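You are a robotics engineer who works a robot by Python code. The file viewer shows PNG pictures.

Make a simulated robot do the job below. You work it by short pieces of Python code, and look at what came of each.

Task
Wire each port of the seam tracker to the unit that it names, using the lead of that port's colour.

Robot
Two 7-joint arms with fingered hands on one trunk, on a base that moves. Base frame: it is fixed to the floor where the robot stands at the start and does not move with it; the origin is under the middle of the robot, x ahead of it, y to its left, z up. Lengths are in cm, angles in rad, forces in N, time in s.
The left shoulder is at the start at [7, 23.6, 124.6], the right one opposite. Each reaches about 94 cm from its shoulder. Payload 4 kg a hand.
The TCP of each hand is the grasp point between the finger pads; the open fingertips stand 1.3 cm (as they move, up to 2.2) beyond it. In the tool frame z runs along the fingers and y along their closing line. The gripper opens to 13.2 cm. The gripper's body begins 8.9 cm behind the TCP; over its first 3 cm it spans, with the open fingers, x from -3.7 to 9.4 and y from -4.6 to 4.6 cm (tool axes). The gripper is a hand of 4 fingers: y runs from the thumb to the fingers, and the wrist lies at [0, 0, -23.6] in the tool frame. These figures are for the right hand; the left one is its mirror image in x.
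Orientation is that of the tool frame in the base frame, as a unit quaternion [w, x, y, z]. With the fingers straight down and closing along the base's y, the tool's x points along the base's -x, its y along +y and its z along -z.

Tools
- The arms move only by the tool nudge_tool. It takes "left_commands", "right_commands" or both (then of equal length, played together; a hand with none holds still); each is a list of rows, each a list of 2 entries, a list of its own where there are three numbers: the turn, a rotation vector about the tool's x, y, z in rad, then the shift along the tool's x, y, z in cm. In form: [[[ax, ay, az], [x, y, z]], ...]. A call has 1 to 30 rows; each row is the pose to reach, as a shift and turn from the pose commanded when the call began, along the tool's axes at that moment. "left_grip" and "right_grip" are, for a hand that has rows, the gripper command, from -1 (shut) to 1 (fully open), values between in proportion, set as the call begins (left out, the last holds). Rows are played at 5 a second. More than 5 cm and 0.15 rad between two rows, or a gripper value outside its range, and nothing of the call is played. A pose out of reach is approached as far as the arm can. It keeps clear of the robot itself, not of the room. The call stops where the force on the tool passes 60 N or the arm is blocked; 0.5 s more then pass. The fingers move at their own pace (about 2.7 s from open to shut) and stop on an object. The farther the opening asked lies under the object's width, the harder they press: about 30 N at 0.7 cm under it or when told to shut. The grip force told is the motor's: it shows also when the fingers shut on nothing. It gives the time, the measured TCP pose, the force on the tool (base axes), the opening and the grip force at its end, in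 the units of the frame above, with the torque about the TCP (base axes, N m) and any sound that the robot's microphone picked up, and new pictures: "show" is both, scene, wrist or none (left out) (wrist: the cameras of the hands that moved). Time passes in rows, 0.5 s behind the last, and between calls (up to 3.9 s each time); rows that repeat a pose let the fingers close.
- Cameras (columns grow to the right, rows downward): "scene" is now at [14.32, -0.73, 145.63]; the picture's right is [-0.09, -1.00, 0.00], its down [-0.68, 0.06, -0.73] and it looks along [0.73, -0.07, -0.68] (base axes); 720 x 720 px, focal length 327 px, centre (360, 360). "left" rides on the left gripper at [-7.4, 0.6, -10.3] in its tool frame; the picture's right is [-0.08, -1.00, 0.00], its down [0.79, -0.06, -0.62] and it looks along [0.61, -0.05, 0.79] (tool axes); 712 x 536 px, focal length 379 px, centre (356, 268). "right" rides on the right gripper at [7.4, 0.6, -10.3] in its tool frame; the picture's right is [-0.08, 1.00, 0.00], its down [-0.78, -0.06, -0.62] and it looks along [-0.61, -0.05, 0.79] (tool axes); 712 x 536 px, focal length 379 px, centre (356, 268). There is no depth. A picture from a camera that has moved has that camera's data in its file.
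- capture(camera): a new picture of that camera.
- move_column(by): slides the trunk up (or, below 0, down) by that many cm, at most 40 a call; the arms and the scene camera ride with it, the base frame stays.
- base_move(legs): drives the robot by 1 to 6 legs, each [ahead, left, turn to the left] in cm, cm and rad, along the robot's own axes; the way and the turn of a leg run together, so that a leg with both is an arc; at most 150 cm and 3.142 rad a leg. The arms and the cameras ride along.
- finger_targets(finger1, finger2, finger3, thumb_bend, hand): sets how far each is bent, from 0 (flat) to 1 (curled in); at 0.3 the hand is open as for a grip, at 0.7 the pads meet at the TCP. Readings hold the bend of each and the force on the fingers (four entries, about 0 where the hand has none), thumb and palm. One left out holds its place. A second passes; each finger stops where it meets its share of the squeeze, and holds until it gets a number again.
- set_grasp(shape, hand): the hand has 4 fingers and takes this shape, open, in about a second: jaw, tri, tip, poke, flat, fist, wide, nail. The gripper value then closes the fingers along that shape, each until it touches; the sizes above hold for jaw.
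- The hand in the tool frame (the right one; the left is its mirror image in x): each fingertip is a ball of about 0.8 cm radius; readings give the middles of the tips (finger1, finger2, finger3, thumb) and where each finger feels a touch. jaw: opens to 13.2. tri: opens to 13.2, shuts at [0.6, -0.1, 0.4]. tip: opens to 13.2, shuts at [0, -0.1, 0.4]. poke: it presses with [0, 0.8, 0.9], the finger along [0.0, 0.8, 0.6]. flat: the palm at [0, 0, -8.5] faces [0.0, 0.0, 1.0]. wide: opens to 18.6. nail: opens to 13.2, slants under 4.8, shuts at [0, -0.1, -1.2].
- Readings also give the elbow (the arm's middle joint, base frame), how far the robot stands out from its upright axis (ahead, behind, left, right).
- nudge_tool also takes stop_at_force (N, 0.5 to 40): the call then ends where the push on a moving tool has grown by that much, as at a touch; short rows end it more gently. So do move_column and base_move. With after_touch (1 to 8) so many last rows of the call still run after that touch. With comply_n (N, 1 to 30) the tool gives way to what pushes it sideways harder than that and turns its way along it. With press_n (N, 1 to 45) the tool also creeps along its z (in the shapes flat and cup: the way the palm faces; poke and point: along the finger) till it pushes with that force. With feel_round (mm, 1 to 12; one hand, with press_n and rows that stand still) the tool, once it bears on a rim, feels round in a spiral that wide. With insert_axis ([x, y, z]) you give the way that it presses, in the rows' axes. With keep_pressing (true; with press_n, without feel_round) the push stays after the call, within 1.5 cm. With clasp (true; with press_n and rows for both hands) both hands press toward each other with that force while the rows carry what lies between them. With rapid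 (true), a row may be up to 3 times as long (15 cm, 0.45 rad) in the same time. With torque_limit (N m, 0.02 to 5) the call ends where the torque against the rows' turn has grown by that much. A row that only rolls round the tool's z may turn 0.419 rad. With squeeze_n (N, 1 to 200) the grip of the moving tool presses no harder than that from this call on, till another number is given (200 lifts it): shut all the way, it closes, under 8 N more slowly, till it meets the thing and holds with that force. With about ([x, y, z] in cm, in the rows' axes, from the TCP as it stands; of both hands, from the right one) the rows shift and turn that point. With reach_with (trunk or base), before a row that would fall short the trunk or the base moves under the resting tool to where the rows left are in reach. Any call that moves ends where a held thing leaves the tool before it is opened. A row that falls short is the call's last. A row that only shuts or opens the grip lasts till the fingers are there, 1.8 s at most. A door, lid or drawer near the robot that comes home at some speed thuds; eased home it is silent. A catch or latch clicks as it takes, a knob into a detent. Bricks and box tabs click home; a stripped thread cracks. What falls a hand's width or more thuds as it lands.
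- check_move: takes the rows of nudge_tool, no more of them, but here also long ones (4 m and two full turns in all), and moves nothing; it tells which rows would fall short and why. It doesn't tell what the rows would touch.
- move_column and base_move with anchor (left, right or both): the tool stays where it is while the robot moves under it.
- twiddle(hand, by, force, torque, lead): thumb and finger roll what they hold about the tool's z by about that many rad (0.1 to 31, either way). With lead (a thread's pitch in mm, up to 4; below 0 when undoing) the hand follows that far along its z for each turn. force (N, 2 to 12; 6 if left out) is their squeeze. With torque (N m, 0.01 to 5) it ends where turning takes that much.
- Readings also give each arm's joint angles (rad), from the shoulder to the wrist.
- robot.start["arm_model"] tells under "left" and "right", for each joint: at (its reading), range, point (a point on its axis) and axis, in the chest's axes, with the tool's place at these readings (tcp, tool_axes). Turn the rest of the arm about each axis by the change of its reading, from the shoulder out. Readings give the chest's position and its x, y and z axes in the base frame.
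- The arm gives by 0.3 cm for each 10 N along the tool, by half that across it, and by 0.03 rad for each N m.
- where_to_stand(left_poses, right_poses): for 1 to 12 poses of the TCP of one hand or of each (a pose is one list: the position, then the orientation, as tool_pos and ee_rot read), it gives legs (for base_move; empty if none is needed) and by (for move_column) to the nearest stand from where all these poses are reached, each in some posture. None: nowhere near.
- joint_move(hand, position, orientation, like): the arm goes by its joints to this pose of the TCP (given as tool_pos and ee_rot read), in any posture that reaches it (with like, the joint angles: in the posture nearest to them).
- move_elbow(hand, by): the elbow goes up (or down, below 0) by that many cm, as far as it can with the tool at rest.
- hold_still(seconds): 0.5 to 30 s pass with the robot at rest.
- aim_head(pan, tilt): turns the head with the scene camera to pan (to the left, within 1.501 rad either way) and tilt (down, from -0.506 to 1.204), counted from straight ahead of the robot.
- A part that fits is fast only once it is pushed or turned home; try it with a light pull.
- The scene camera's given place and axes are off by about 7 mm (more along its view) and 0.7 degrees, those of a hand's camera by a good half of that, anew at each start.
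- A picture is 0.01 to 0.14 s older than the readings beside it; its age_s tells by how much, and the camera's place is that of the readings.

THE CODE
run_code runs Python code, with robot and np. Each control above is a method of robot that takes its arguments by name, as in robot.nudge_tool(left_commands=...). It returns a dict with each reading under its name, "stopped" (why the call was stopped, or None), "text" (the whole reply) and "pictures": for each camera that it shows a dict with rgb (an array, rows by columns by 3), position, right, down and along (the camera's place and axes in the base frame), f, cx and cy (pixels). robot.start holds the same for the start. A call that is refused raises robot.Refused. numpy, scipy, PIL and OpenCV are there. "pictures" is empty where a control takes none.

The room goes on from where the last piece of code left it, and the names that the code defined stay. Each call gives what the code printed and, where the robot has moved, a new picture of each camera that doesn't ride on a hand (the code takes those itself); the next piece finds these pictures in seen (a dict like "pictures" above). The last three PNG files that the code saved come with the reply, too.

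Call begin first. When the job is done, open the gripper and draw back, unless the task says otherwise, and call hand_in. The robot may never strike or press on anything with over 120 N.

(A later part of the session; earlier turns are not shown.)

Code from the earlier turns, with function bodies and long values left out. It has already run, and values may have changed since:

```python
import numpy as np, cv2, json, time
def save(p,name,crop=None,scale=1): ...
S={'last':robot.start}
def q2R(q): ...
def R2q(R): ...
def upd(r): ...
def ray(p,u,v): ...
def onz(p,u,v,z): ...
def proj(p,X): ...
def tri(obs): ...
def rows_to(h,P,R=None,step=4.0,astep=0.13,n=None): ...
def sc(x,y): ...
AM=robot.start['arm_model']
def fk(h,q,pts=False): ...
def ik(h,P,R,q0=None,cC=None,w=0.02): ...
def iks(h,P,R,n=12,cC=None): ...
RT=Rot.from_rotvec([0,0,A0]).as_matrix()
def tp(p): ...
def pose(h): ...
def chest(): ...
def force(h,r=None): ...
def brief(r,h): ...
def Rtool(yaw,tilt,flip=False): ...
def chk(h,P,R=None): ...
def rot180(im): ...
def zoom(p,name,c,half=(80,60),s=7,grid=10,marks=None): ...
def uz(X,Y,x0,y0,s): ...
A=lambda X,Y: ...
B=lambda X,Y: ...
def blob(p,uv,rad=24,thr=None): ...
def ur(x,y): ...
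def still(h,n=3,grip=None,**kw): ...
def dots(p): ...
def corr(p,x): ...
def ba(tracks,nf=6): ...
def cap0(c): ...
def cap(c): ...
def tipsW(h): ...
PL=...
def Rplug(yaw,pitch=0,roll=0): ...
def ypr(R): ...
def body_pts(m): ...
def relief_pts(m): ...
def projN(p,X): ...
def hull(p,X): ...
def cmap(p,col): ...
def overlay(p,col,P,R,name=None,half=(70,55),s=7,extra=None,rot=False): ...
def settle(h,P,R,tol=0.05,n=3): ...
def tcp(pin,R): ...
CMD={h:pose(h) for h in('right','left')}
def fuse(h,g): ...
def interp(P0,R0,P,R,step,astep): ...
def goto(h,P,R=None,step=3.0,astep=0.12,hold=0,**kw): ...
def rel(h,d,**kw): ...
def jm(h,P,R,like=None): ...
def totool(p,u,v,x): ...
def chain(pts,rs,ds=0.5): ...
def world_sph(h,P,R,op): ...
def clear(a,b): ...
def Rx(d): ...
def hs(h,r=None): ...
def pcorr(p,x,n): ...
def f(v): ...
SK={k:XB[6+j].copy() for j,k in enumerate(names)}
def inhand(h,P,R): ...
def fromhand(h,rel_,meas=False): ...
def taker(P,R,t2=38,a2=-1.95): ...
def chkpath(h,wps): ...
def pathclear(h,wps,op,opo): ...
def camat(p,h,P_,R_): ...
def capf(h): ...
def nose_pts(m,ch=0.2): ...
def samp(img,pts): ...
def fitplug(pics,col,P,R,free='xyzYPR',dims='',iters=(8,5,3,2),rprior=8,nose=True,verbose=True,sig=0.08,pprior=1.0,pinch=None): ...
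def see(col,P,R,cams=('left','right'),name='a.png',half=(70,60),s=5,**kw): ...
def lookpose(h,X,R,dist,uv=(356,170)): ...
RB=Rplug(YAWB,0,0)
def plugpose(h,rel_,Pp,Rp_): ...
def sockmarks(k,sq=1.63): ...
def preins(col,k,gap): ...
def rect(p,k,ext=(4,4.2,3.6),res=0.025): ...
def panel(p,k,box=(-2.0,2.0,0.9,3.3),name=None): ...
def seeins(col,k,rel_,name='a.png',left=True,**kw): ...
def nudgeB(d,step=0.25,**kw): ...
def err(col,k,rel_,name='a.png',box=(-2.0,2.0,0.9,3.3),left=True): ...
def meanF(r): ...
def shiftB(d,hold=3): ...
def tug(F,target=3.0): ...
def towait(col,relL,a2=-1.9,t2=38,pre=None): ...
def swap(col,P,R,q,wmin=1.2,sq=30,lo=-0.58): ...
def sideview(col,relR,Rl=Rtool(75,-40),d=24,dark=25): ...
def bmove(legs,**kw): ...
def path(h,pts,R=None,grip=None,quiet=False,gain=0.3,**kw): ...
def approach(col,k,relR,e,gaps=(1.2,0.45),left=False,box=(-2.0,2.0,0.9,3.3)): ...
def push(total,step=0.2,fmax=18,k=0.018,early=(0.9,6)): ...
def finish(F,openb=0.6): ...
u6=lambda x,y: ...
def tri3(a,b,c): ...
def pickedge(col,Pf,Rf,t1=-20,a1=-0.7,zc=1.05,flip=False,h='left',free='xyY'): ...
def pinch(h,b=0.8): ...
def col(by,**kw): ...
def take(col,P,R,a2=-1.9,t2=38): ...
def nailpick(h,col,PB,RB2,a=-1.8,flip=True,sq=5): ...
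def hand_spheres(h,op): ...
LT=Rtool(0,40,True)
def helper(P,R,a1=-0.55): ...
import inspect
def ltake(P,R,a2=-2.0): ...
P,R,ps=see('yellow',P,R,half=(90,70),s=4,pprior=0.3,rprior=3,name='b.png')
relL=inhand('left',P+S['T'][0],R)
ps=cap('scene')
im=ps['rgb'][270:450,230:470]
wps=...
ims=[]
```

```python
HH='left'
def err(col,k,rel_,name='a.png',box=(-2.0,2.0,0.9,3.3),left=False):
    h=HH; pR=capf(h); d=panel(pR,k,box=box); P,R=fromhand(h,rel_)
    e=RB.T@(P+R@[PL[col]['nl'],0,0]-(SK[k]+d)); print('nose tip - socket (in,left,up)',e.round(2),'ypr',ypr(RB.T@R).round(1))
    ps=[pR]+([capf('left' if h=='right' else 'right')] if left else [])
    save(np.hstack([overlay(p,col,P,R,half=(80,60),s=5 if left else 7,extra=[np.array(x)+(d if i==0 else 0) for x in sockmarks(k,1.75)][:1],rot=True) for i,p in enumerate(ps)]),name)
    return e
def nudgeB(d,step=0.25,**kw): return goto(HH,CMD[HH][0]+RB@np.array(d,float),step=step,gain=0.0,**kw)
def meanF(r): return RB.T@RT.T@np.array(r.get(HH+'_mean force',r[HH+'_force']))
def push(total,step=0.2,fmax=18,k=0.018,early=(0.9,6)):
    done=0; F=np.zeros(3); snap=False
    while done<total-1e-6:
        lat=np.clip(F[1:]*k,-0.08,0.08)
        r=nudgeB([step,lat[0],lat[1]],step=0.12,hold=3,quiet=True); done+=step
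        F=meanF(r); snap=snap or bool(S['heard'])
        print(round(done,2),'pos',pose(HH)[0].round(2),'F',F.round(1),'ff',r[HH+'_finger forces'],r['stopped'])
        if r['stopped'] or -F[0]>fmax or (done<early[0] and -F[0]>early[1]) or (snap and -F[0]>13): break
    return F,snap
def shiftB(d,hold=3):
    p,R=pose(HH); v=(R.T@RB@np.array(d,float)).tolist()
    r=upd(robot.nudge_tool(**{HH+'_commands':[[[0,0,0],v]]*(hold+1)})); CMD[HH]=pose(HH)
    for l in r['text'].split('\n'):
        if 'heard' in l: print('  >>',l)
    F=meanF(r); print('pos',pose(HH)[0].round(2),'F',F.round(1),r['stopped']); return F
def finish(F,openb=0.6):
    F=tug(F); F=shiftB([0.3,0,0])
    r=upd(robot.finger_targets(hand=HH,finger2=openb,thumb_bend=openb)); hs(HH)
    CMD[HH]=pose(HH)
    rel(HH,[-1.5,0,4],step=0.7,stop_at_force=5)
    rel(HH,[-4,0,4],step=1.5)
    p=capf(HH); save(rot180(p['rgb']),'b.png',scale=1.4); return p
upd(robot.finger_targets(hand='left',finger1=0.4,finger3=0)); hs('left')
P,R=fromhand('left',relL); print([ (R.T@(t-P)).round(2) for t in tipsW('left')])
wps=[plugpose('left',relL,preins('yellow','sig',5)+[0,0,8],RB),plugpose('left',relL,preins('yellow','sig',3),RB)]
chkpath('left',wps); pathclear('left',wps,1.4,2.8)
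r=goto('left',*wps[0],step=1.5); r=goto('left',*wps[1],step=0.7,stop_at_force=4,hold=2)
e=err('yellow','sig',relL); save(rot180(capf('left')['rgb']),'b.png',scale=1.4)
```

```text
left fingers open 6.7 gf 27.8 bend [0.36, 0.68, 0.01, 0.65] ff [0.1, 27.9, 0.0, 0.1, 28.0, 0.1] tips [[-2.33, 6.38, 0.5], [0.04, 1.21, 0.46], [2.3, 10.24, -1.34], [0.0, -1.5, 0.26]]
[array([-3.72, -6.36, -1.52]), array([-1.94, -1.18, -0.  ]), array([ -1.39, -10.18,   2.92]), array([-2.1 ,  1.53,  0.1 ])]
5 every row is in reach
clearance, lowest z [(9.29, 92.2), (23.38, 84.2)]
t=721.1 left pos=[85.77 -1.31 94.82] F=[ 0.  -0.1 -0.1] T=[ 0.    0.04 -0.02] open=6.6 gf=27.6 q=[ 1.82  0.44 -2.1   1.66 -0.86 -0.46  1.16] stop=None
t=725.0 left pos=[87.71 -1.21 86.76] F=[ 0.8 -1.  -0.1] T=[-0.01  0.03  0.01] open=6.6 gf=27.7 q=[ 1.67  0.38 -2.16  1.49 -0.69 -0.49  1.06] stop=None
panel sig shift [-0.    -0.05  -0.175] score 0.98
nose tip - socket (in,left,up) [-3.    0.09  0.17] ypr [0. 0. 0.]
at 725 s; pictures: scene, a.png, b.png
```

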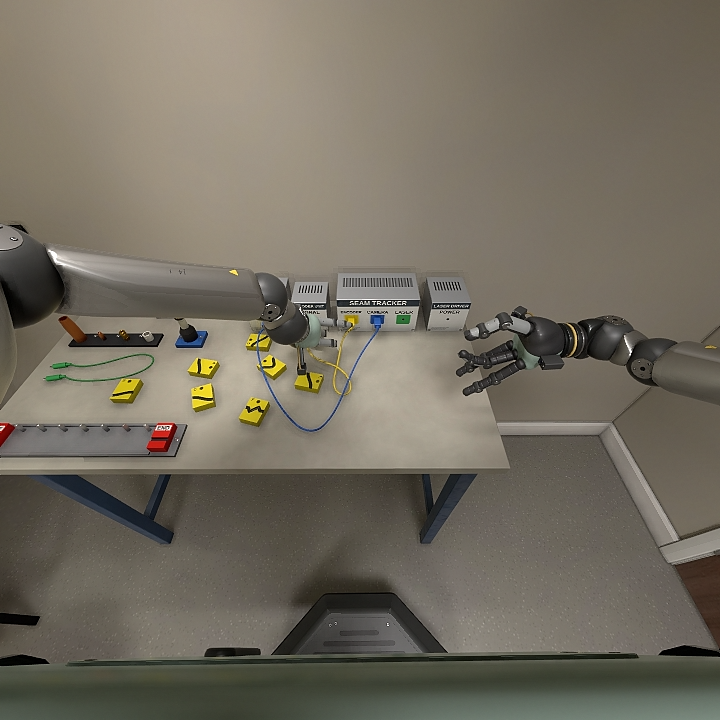

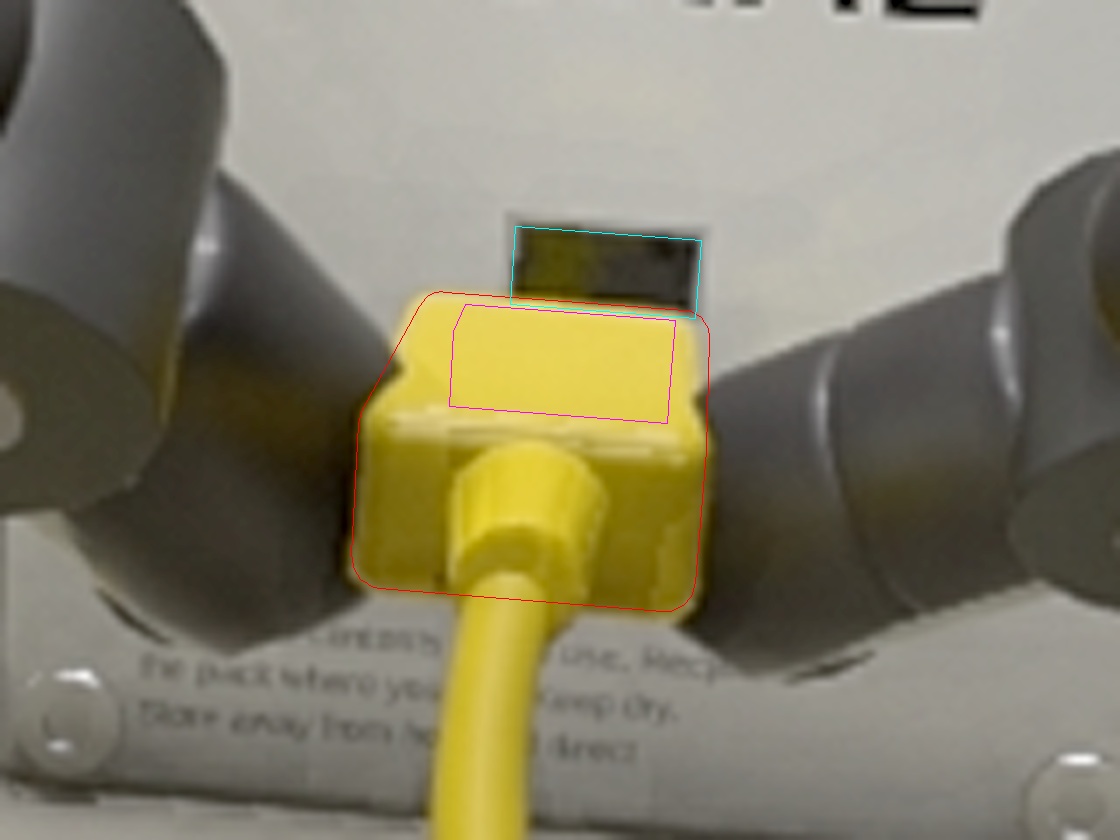

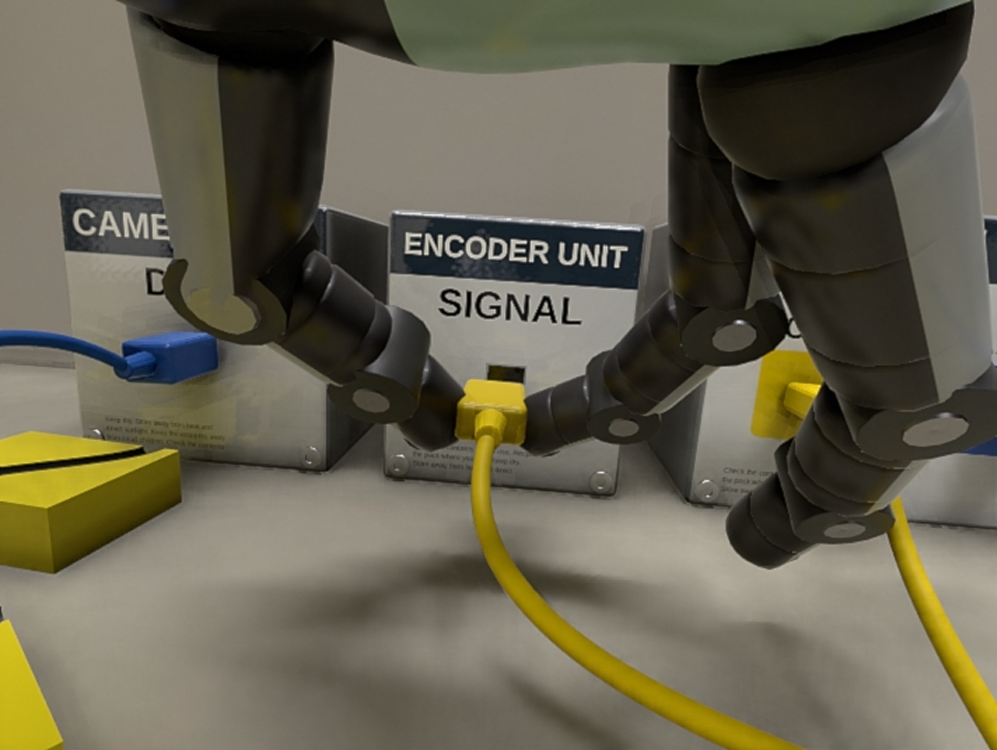

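```python
p=capf('left'); P,R=fromhand('left',relL)
P1,R1,_=fitplug([p],'yellow',P,R,free='yz',sig=0.001,nose=False,iters=(4,3,2)); print(R.T@(P1-P))
relL=inhand('left',P1,R1)
e=err('yellow','sig',relL)
e=approach('yellow','sig',relL,e); save(rot180(capf('left')['rgb']),'b.png',scale=1.4); hs('left')
```

```text
yellow P [89.95  -1.239 86.509] ypr [-0.5  0.   0. ] sd [0.02 0.01] n 30 med 0.35 T [[0.0, 0.0, -0.0]] {}
[-0.     0.035 -0.024]
panel sig shift [-0.    -0.05  -0.175] score 0.98
nose tip - socket (in,left,up) [-3.    0.13  0.14] ypr [0. 0. 0.]
t=726.5 left pos=[89.58 -1.55 86.52] F=[-0.3 -0.3  0. ] T=[-0.05  0.   -0.02] open=6.6 gf=27.7 q=[ 1.67  0.34 -2.18  1.41 -0.66 -0.44  1.04] stop=None
panel sig shift [ 0.     0.    -0.125] score 0.98
nose tip - socket (in,left,up) [-1.2  -0.05 -0.05] ypr [0. 0. 0.]
t=727.3 left pos=[90.31 -1.46 86.66] F=[ 0.8  0.  -0.9] T=[-0.01 -0.04  0.  ] open=6.6 gf=27.6 q=[ 1.66  0.33 -2.17  1.38 -0.66 -0.43  1.02] stop=None
panel sig shift [ 0.     0.025 -0.075] score 0.98
nose tip - socket (in,left,up) [-0.45 -0.03 -0.05] ypr [0. 0. 0.]
t=727.7 left pos=[90.29 -1.45 86.71] F=[-0.2  0.3 -0.5] T=[0.   0.04 0.01] open=6.6 gf=28.2 q=[ 1.66  0.33 -2.17  1.38 -0.66 -0.43  1.02] stop=None
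panel sig shift [ 0.     0.05  -0.125] score 0.96
nose tip - socket (in,left,up) [-0.4  -0.02  0.05] ypr [0. 0. 0.]
left fingers open 6.6 gf 28.2 bend [0.37, 0.68, 0.01, 0.65] ff [0.0, 27.8, 0.0, 0.0, 27.8, 0.1] tips [[-2.3, 6.13, 0.53], [0.04, 1.21, 0.46], [2.3, 10.24, -1.34], [0.0, -1.5, 0.26]]
at 728 s; pictures: scene, a.png, b.png
```

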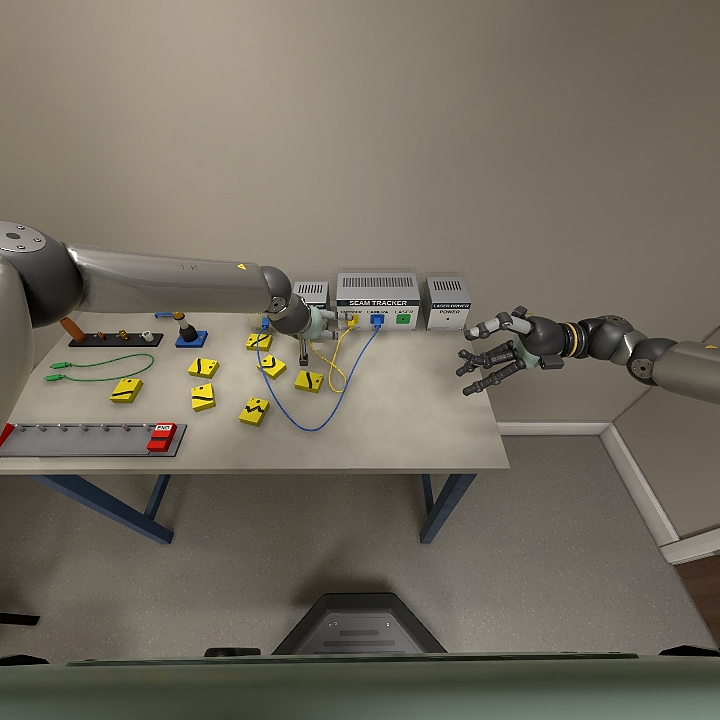

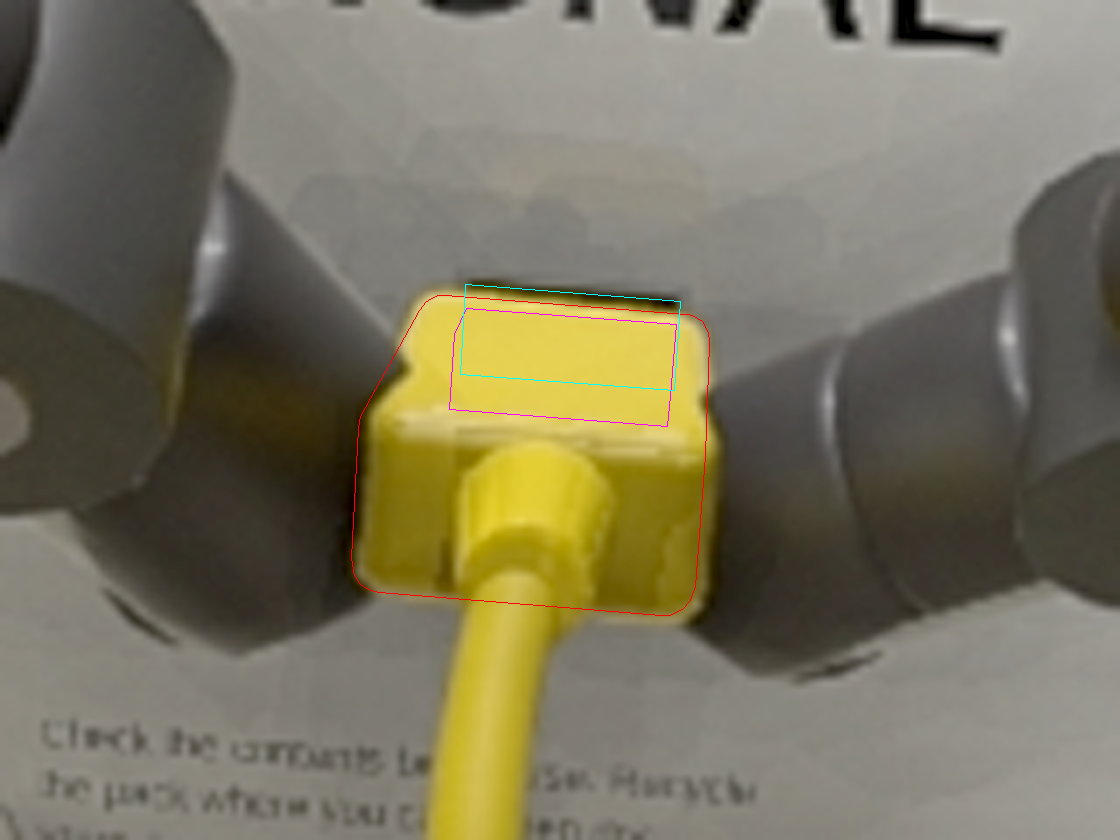

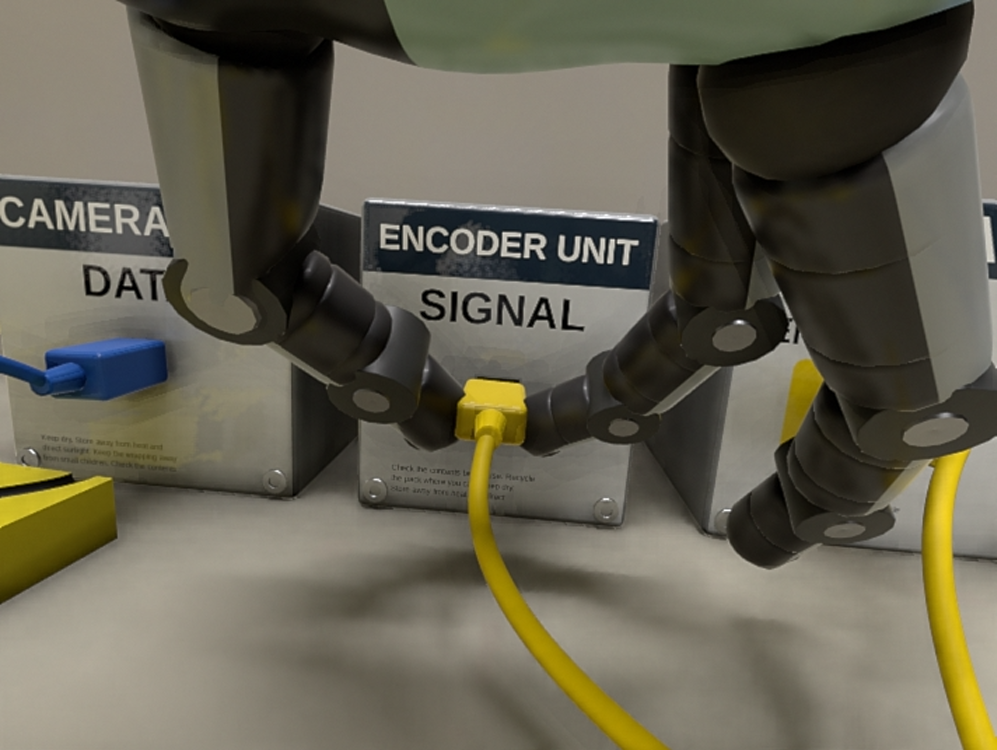

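```python
nudgeB([0,0.02,-0.04],quiet=True)
F,snap=push(2.2,early=(0.85,6)); print(snap,S['heard'])
e=err('yellow','sig',relL); save(rot180(capf('left')['rgb']),'b.png',scale=1.4); hs('left')
```

```text
0.2 pos [90.49 -1.46 86.78] F [-0.   0.4 -0.2] ff [0.0, 27.9, 0.0, 0.0, 27.8, 0.1] None
0.4 pos [90.66 -1.43 86.66] F [ 0.1 -0.4 -0. ] ff [0.1, 27.8, 0.0, 0.0, 27.8, 0.0] None
0.6 pos [90.89 -1.39 86.65] F [-1.   0.5 -0.4] ff [0.0, 27.8, 0.0, 0.1, 28.4, 0.0] None
0.8 pos [91.02 -1.45 86.75] F [-3.   0.1 -0.2] ff [0.1, 28.2, 0.0, 0.0, 28.5, 0.0] None
1.0 pos [91.05 -1.45 86.73] F [-4.7  0.1  0.2] ff [0.0, 28.5, 0.0, 0.0, 28.8, 0.1] None
1.2 pos [91.14 -1.48 86.6 ] F [-6.8 -0.4 -0.1] ff [0.0, 29.0, 0.1, 0.0, 29.2, 0.0] None
1.4 pos [91.29 -1.45 86.7 ] F [-8.8  0.2  0.5] ff [0.0, 29.5, 0.0, 0.0, 29.7, 0.1] None
1.6 pos [91.27 -1.47 86.7 ] F [-11.    1.    0.2] ff [0.1, 29.5, 0.0, 0.1, 30.6, 0.0] None
  >> heard: snap
1.8 pos [91.69 -1.53 86.6 ] F [-9.4  0.6  0.1] ff [0.0, 29.6, 0.0, 0.0, 30.4, 0.0] None
2.0 pos [91.72 -1.4  86.75] F [-11.    0.2   0.3] ff [0.0, 30.1, 0.0, 0.0, 30.7, 0.0] None
2.2 pos [91.77 -1.39 86.74] F [-15.6   1.2   1. ] ff [0.0, 31.1, 0.0, 0.0, 32.4, 0.0] None
True []
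panel sig shift [ 0.001  0.075 -0.025] score 0.7
nose tip - socket (in,left,up) [ 1.8   0.01 -0.08] ypr [0. 0. 0.]
left fingers open 6.59 gf 32.0 bend [0.37, 0.68, 0.01, 0.65] ff [0.0, 31.1, 0.0, 0.0, 32.4, 0.0] tips [[-2.3, 6.13, 0.53], [0.04, 1.21, 0.46], [2.3, 10.24, -1.34], [0.0, -1.5, 0.26]]
at 740 s; pictures: scene, a.png, b.png
```

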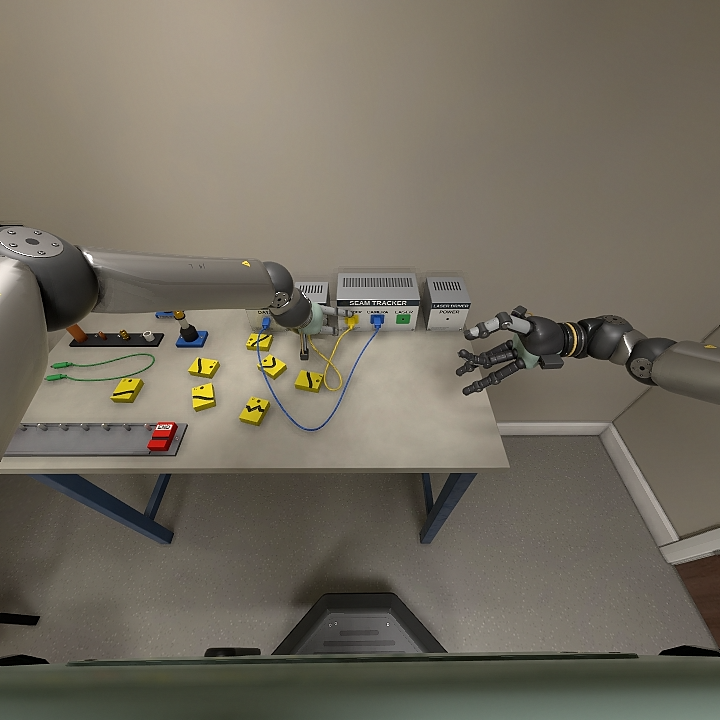

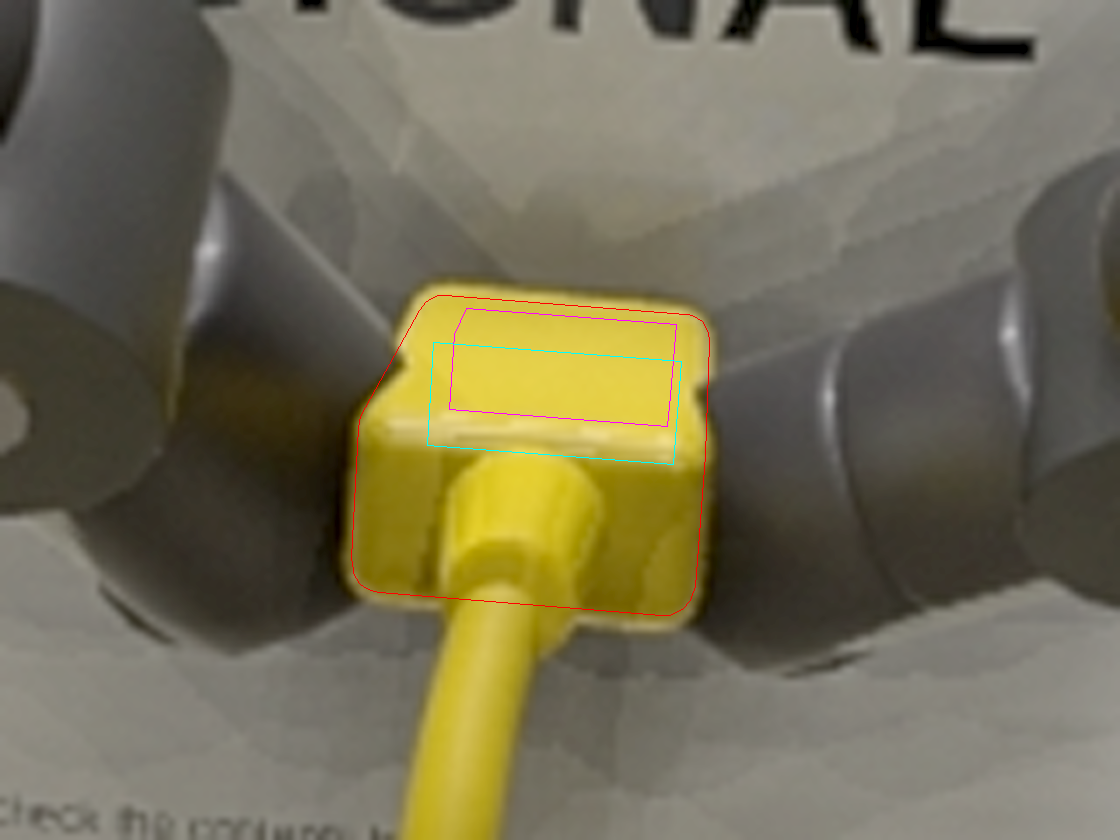

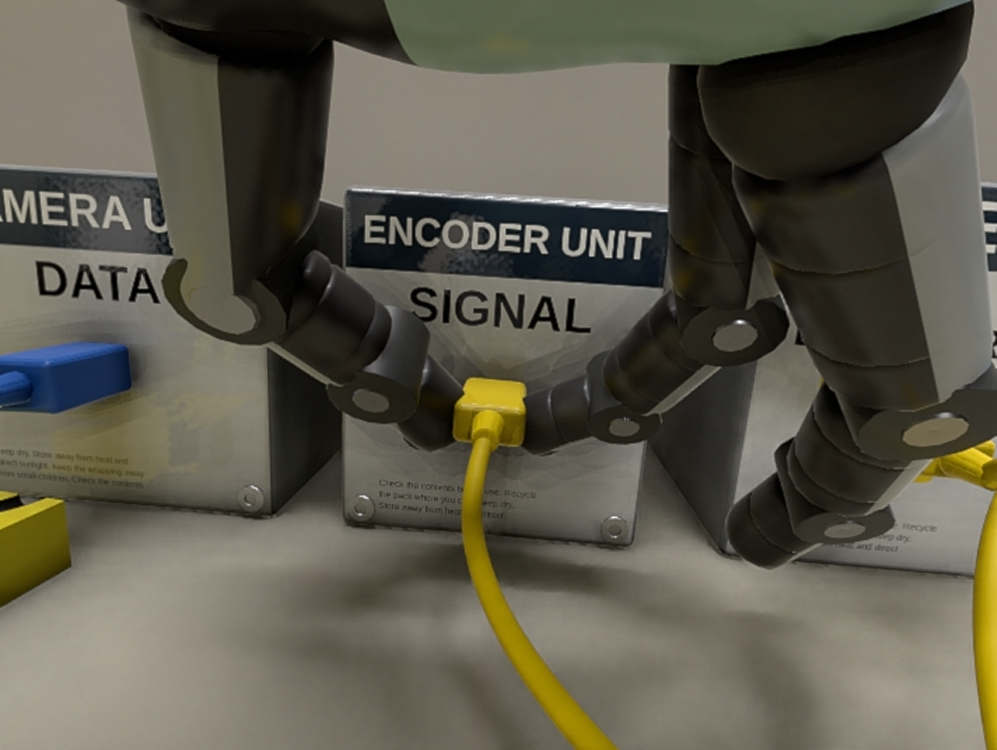

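```python
p=finish(F)
```

```text
pos [91.74 -1.4  86.78] F [-11.3   1.    0.3] None
pos [91.68 -1.46 86.71] F [-4.4 -0.1 -1.1] None
pos [91.65 -1.46 86.71] F [ 0.8 -1.3 -0.9] None
pos [91.65 -1.46 86.71] F [ 1.6 -2.2 -0.6] None
pos [91.64 -1.46 86.7 ] F [ 1.9 -1.6 -0.5] None
pos [91.63 -1.47 86.7 ] F [ 3.6 -1.4 -0.3] None
pos [91.63 -1.47 86.67] F [ 2.5 -1.3  0.6] None
pos [91.67 -1.47 86.66] F [-3.1 -0.7  0.7] None
left fingers open 7.21 gf 0.1 bend [0.4, 0.6, 0.01, 0.6] ff [0.0, 0.1, 0.0, 0.1, 0.0, 0.1] tips [[-2.32, 5.77, 0.44], [0.03, 2.46, 0.44], [2.3, 10.24, -1.34], [0.01, -2.59, 0.41]]
t=750.9 left pos=[90.35 -1.5  90.48] F=[-0.1 -1.1  0.2] T=[0.01 0.   0.02] open=7.2 gf=0.1 q=[ 1.72  0.36 -2.13  1.42 -0.73 -0.4   1.04] stop=None
t=752.2 left pos=[86.34 -1.57 94.69] F=[0.3 0.2 0.5] T=[ 0.03 -0.03  0.01] open=7.2 gf=0.1 q=[ 1.82  0.42 -2.1   1.63 -0.84 -0.45  1.15] stop=None
at 752 s; pictures: scene, b.png
```

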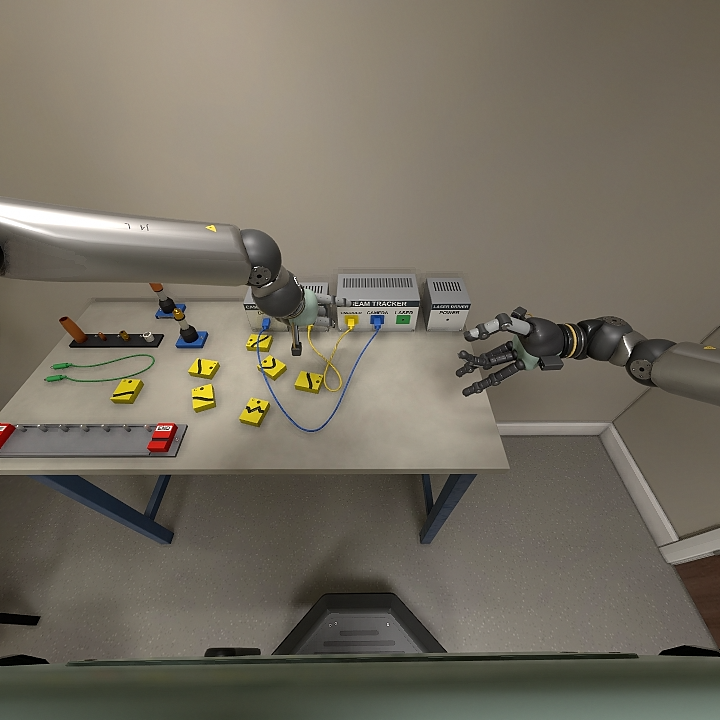

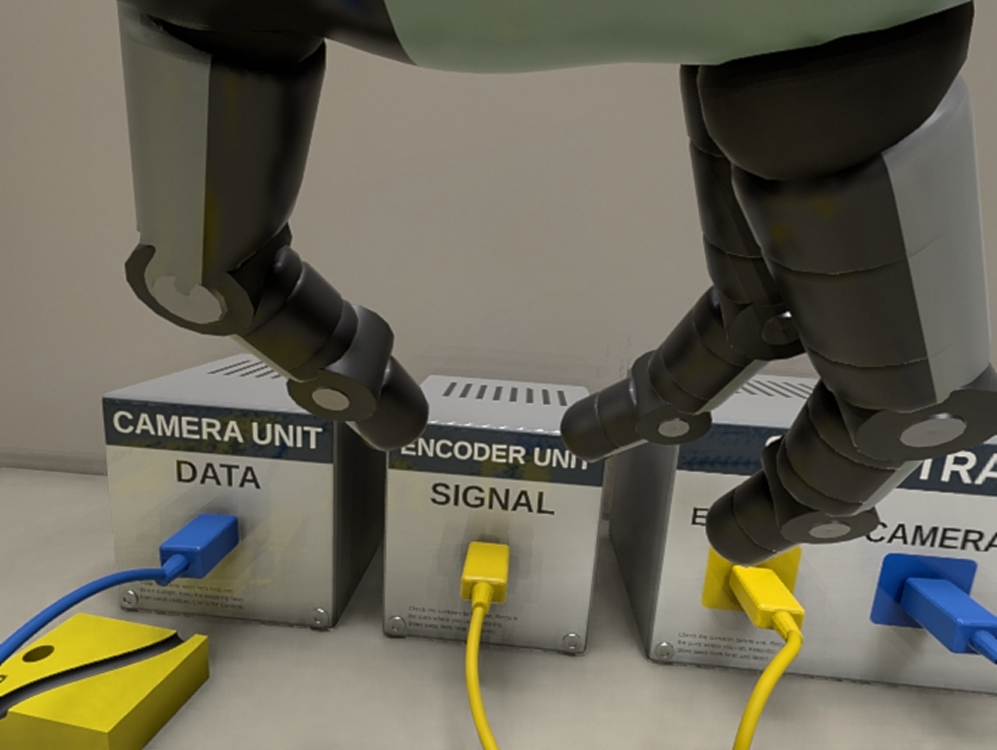

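```python
r=goto('left',[76,6,110],Rtool(0,30,True),step=2.5)
```

```text
t=754.4 left pos=[ 76.1    6.1  110.08] F=[-0.2 -0.6  0.5] T=[-0.    0.02 -0.01] open=7.2 gf=0.0 q=[ 2.18  0.7  -1.97  1.96 -1.22 -0.07  1.23] stop=None
at 754 s; pictures: scene
```

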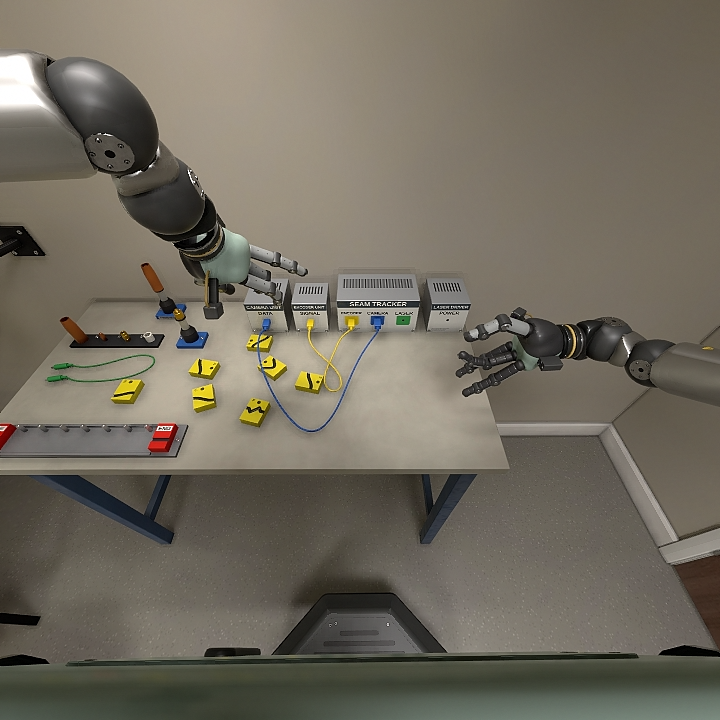

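```python
print(AM['right']['range'],AM['left']['range'])
print('right now',S['last']['right_joint angles'],'left',S['last']['left_joint angles'])
c,C=chest(); print(c)
q=None
for nm,P_,R_,dc in [('R dang 0',[70,-25,97],Rtool(0,52,True),[0,0,20]),('R dang 45',[70,-25,97],Rtool(45,52,True),[0,0,20]),('R dang 80',[70,-25,97],Rtool(80,52,True),[0,0,20]),('R ins',[90,-37,87],Rtool(0,38),[0,0,0]),('R high',[72,-25,142],Rtool(0,38),[0,0,20]),('R high2',[72,-25,142],Rtool(60,60),[0,0,20])]:
    print(nm,[(o[0].round(2).tolist(),round(o[1],2)) for o in iks('right',P_,R_,n=10,cC=(c+dc,C))][:3])
for nm,P_,R_,dc in [('L pick',[78.3,58.5,82],Rtool(102,0,False),[0,30,0]),('L lift',[78,55,120],Rtool(102,0,False),[0,30,0]),('L lift2',[76,50,142],Rtool(102,0,False),[0,30,20]),('L high',[70,-18,142],Rtool(102,0,False),[0,-10,20]),('L dang',[68,-20,97],Rtool(-30,52,False),[0,-10,20]),('L ins',[90,-25.6,87],Rtool(0,40,True),[0,-15,0])]:
    print(nm,[(o[0].round(2).tolist(),round(o[1],2)) for o in iks('left',P_,R_,n=10,cC=(c+dc,C))][:3])
```

```text
[[-1.15192, 2.96706], [-0.40143, 2.56563], [-2.56563, 2.56563], [0.03491, 2.51327], [-1.46608, 1.46608], [-2.00713, 2.00713], [-3.00197, 3.00197]] [[-1.15192, 2.96706], [-0.40143, 2.56563], [-2.56563, 2.56563], [0.03491, 2.51327], [-1.46608, 1.46608], [-2.00713, 2.00713], [-3.00197, 3.00197]]
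right now [1.415, 1.143, -1.983, 1.576, 0.339, 1.175, -1.782] left [2.183, 0.705, -1.97, 1.962, -1.223, -0.068, 1.232]
[ 15.377 -13.343 125.05 ]
R dang 0 [([0.22, 0.52, -1.09, 1.86, 0.76, -0.97, 2.03], np.float64(0.65)), ([-0.02, 0.31, -0.75, 1.87, 0.68, -0.85, 1.72], np.float64(0.64)), ([1.42, 0.41, -2.38, 1.9, -0.28, -1.24, -2.16], np.float64(0.19))]
R dang 45 [([0.05, 0.54, -0.34, 1.78, -0.7, -0.43, 2.13], np.float64(0.73))]
R dang 80 [([0.72, 0.78, -1.07, 1.4, -0.84, 0.26, 2.07], np.float64(0.63)), ([0.46, -0.38, 0.59, 1.38, 0.95, -1.98, -1.15], np.float64(0.02))]
R ins [([0.66, 0.4, -0.39, 1.37, -0.83, -1.06, -0.39], np.float64(0.64)), ([1.09, 0.66, -1.18, 1.36, -0.87, -0.68, 0.26], np.float64(0.6))]
R high []
R high2 [([1.68, 1.14, -1.28, 2.05, -0.82, 0.25, 0.11], np.float64(0.47)), ([-0.56, 2.14, 0.67, 2.08, -0.22, 0.34, 0.31], np.float64(0.42))]
L pick [([1.58, -0.01, 2.14, 0.94, 1.1, 0.33, 0.77], np.float64(0.36)), ([1.54, 0.65, -2.04, 0.91, -1.17, 0.27, -1.04], np.float64(0.3)), ([0.71, 0.25, -0.04, 1.02, 0.91, -1.85, 2.32], np.float64(0.16))]
L lift [([2.38, 0.09, 2.55, 1.06, 1.11, 1.19, 0.78], np.float64(0.02))]
L lift2 [([2.48, -0.03, 2.55, 1.2, 1.13, 1.15, 0.83], np.float64(0.02))]
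L high [([2.53, 0.04, -2.31, 1.39, -1.14, 1.06, -0.15], np.float64(0.26))]
L dang [([0.03, 0.46, -0.7, 1.9, -0.08, -0.74, 2.05], np.float64(0.61)), ([1.43, 0.43, -2.53, 1.89, 0.41, -0.86, -2.98], np.float64(0.02))]
L ins [([0.97, 0.2, -1.01, 1.21, -0.75, -1.07, 0.1], np.float64(0.6)), ([0.74, 0.1, -0.72, 1.28, -0.32, -1.23, -0.55], np.float64(0.51))]
at 754 s; pictures: none, as the robot has not moved
```

```python
r=goto('right',CMD['right'][0]+[-4,-4,8],step=2.5)
upd(robot.set_grasp(shape='nail',hand='left')); r=still('left',8,-0.66,squeeze_n=5); hs('left')
r=bmove([[0,31,0]])
r=upd(robot.aim_head(pan=0.45,tilt=0.8))
```

```text
t=755.7 right pos=[ 63.34 -36.57 111.83] F=[-0.8 -0.2 -0.6] T=[ 0.   -0.02  0.06] open=2.8 gf=0.0 q=[ 1.64  1.37 -2.01  1.76  0.14  1.22 -1.78] stop=None
left nail open 2.25 gf 0.1 bend [0.02, 0.69, 0.01, 0.52] ff [0.0, 0.0, 0.0, 0.1, 0.0, 0.1] tips [[-2.32, 10.1, -1.05], [0.01, 1.88, -1.07], [2.27, 10.23, -1.18], [-0.06, -2.08, -1.35]]
t=763.3 right pos=[ 63.48  -5.57 112.03] F=[ 0.5 -0.2 -0.7] T=[0.   0.03 0.  ] open=2.8 gf=0.1 q=[ 1.64  1.37 -2.    1.76  0.15  1.22 -1.78] stop=None
t=763.3 left pos=[ 75.95  37.01 109.99] F=[ 0.1  0.2 -0.6] T=[-0.   -0.05 -0.02] open=2.25 gf=0.1 q=[ 2.18  0.7  -1.97  1.96 -1.22 -0.07  1.23] stop=None
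base [14.925 17.515] -0.183
at 765 s; pictures: scene
```

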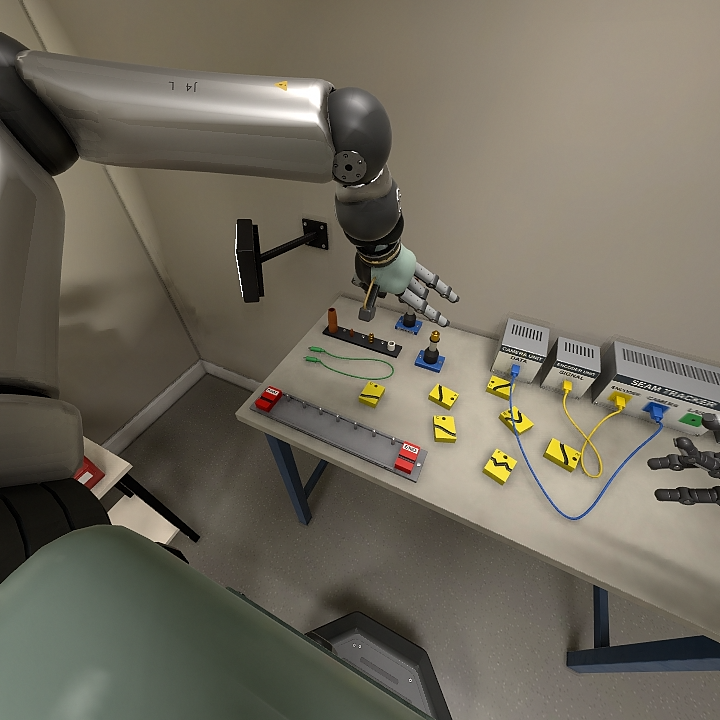

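```python
PG=np.array([78.0,60.2,82.68]); RG=Rplug(101.5)
R1=Rtool(101.5,0,False)
wps=[([74,48,105],Rtool(-40,10,True)),([75,55,98],R1)]
chkpath('left',wps)
for P_,R_ in wps:
    r=goto('left',P_,R_,step=2,astep=0.1); assert not r['stopped']
r=still('left',3); print(RT.T@np.array(r['left_elbow']))
pa=capf('left'); save(pa['rgb'],'a.png',scale=1.6); print(proj(pa,PG))
```

```text
6 every row is in reach
t=766.7 left pos=[ 74.03  47.97 104.93] F=[-0.2  0.3  0.4] T=[ 0.01 -0.01 -0.04] open=2.25 gf=0.1 q=[ 2.17  0.83 -2.14  1.65 -1.24  0.37  0.1 ] stop=None
t=768.6 left pos=[75.13 54.96 97.99] F=[-0.3  0.8 -0.9] T=[-0.01 -0.01 -0.02] open=2.25 gf=0.0 q=[ 2.06  0.71 -2.32  1.4  -1.23  0.42 -0.75] stop=None
[ 47.18   61.958 136.33 ]
[431.297  37.357]
at 769 s; pictures: scene, a.png
```

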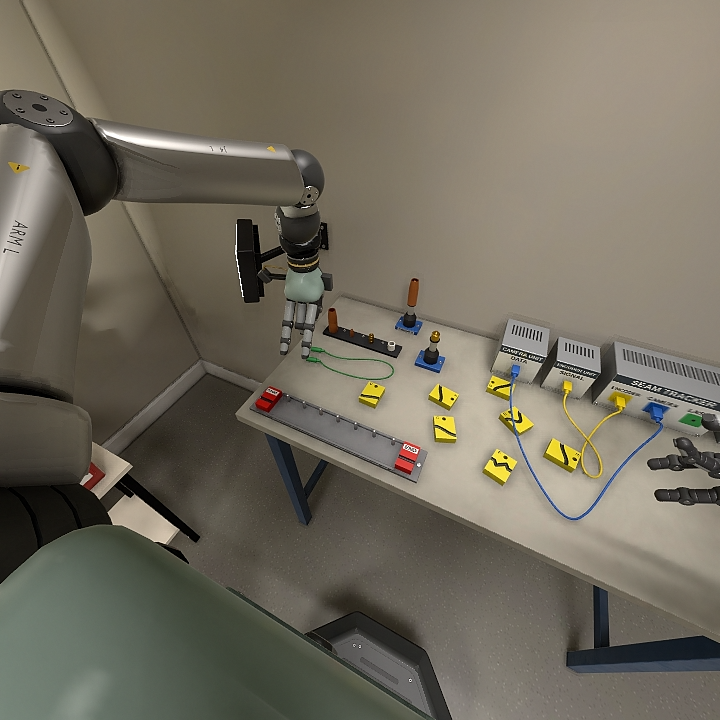

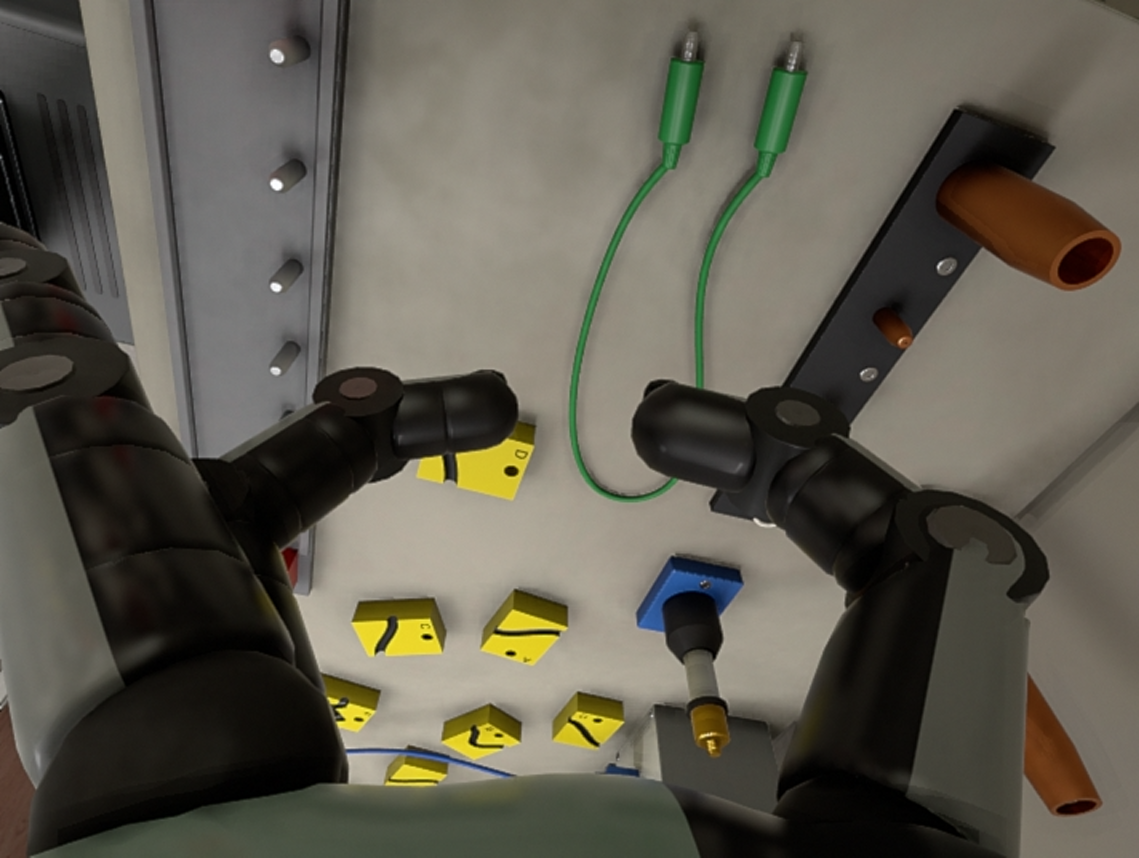

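```python
r=goto('left',[76.5,57,89],R1,step=1.5,hold=2,stop_at_force=5); pb=capf('left')
r=goto('left',[78.0,58.4,86],R1,step=1,hold=2,stop_at_force=4); pc=capf('left')
PG,RG,mG=fitplug([pa,pb,pc],'green',PG,RG,free='xyzY',dims='LWlw',iters=(10,8,5,3,2),sig=0.05)
PL['green'].update(mG); PL['green']['H']=mG['W']; PL['green']['nh']=mG['nw']
save(np.hstack([overlay(p,'green',PG+t,RG,half=(55,70),s=5) for p,t in zip([pa,pb,pc],S['T'])]),'a.png'); save(pc['rgb'],'b.png',scale=1.5)
```

```text
t=773.5 left pos=[76.53 56.91 88.93] F=[ 0.8 -0.3 -0.2] T=[0.01 0.01 0.  ] open=2.25 gf=0.1 q=[ 1.81  0.72 -2.22  1.24 -1.16  0.32 -0.84] stop=None
t=775.6 left pos=[78.05 58.33 86.04] F=[-0.5  0.4  0.3] T=[0.02 0.01 0.01] open=2.25 gf=0.1 q=[ 1.71  0.68 -2.2   1.08 -1.13  0.34 -0.92] stop=None
green P [77.934 60.176 82.412] ypr [101.3  -0.    0. ] sd [0.05 0.07 0.24 0.21] n 309 med 0.08 T [[0.0, -0.01, 0.0], [0.0, 0.01, 0.0], [-0.01, -0.0, -0.0]] {'L': 2.81, 'W': 1.27, 'nl': 0.88, 'nw': 0.55}
at 776 s; pictures: scene, a.png, b.png
```

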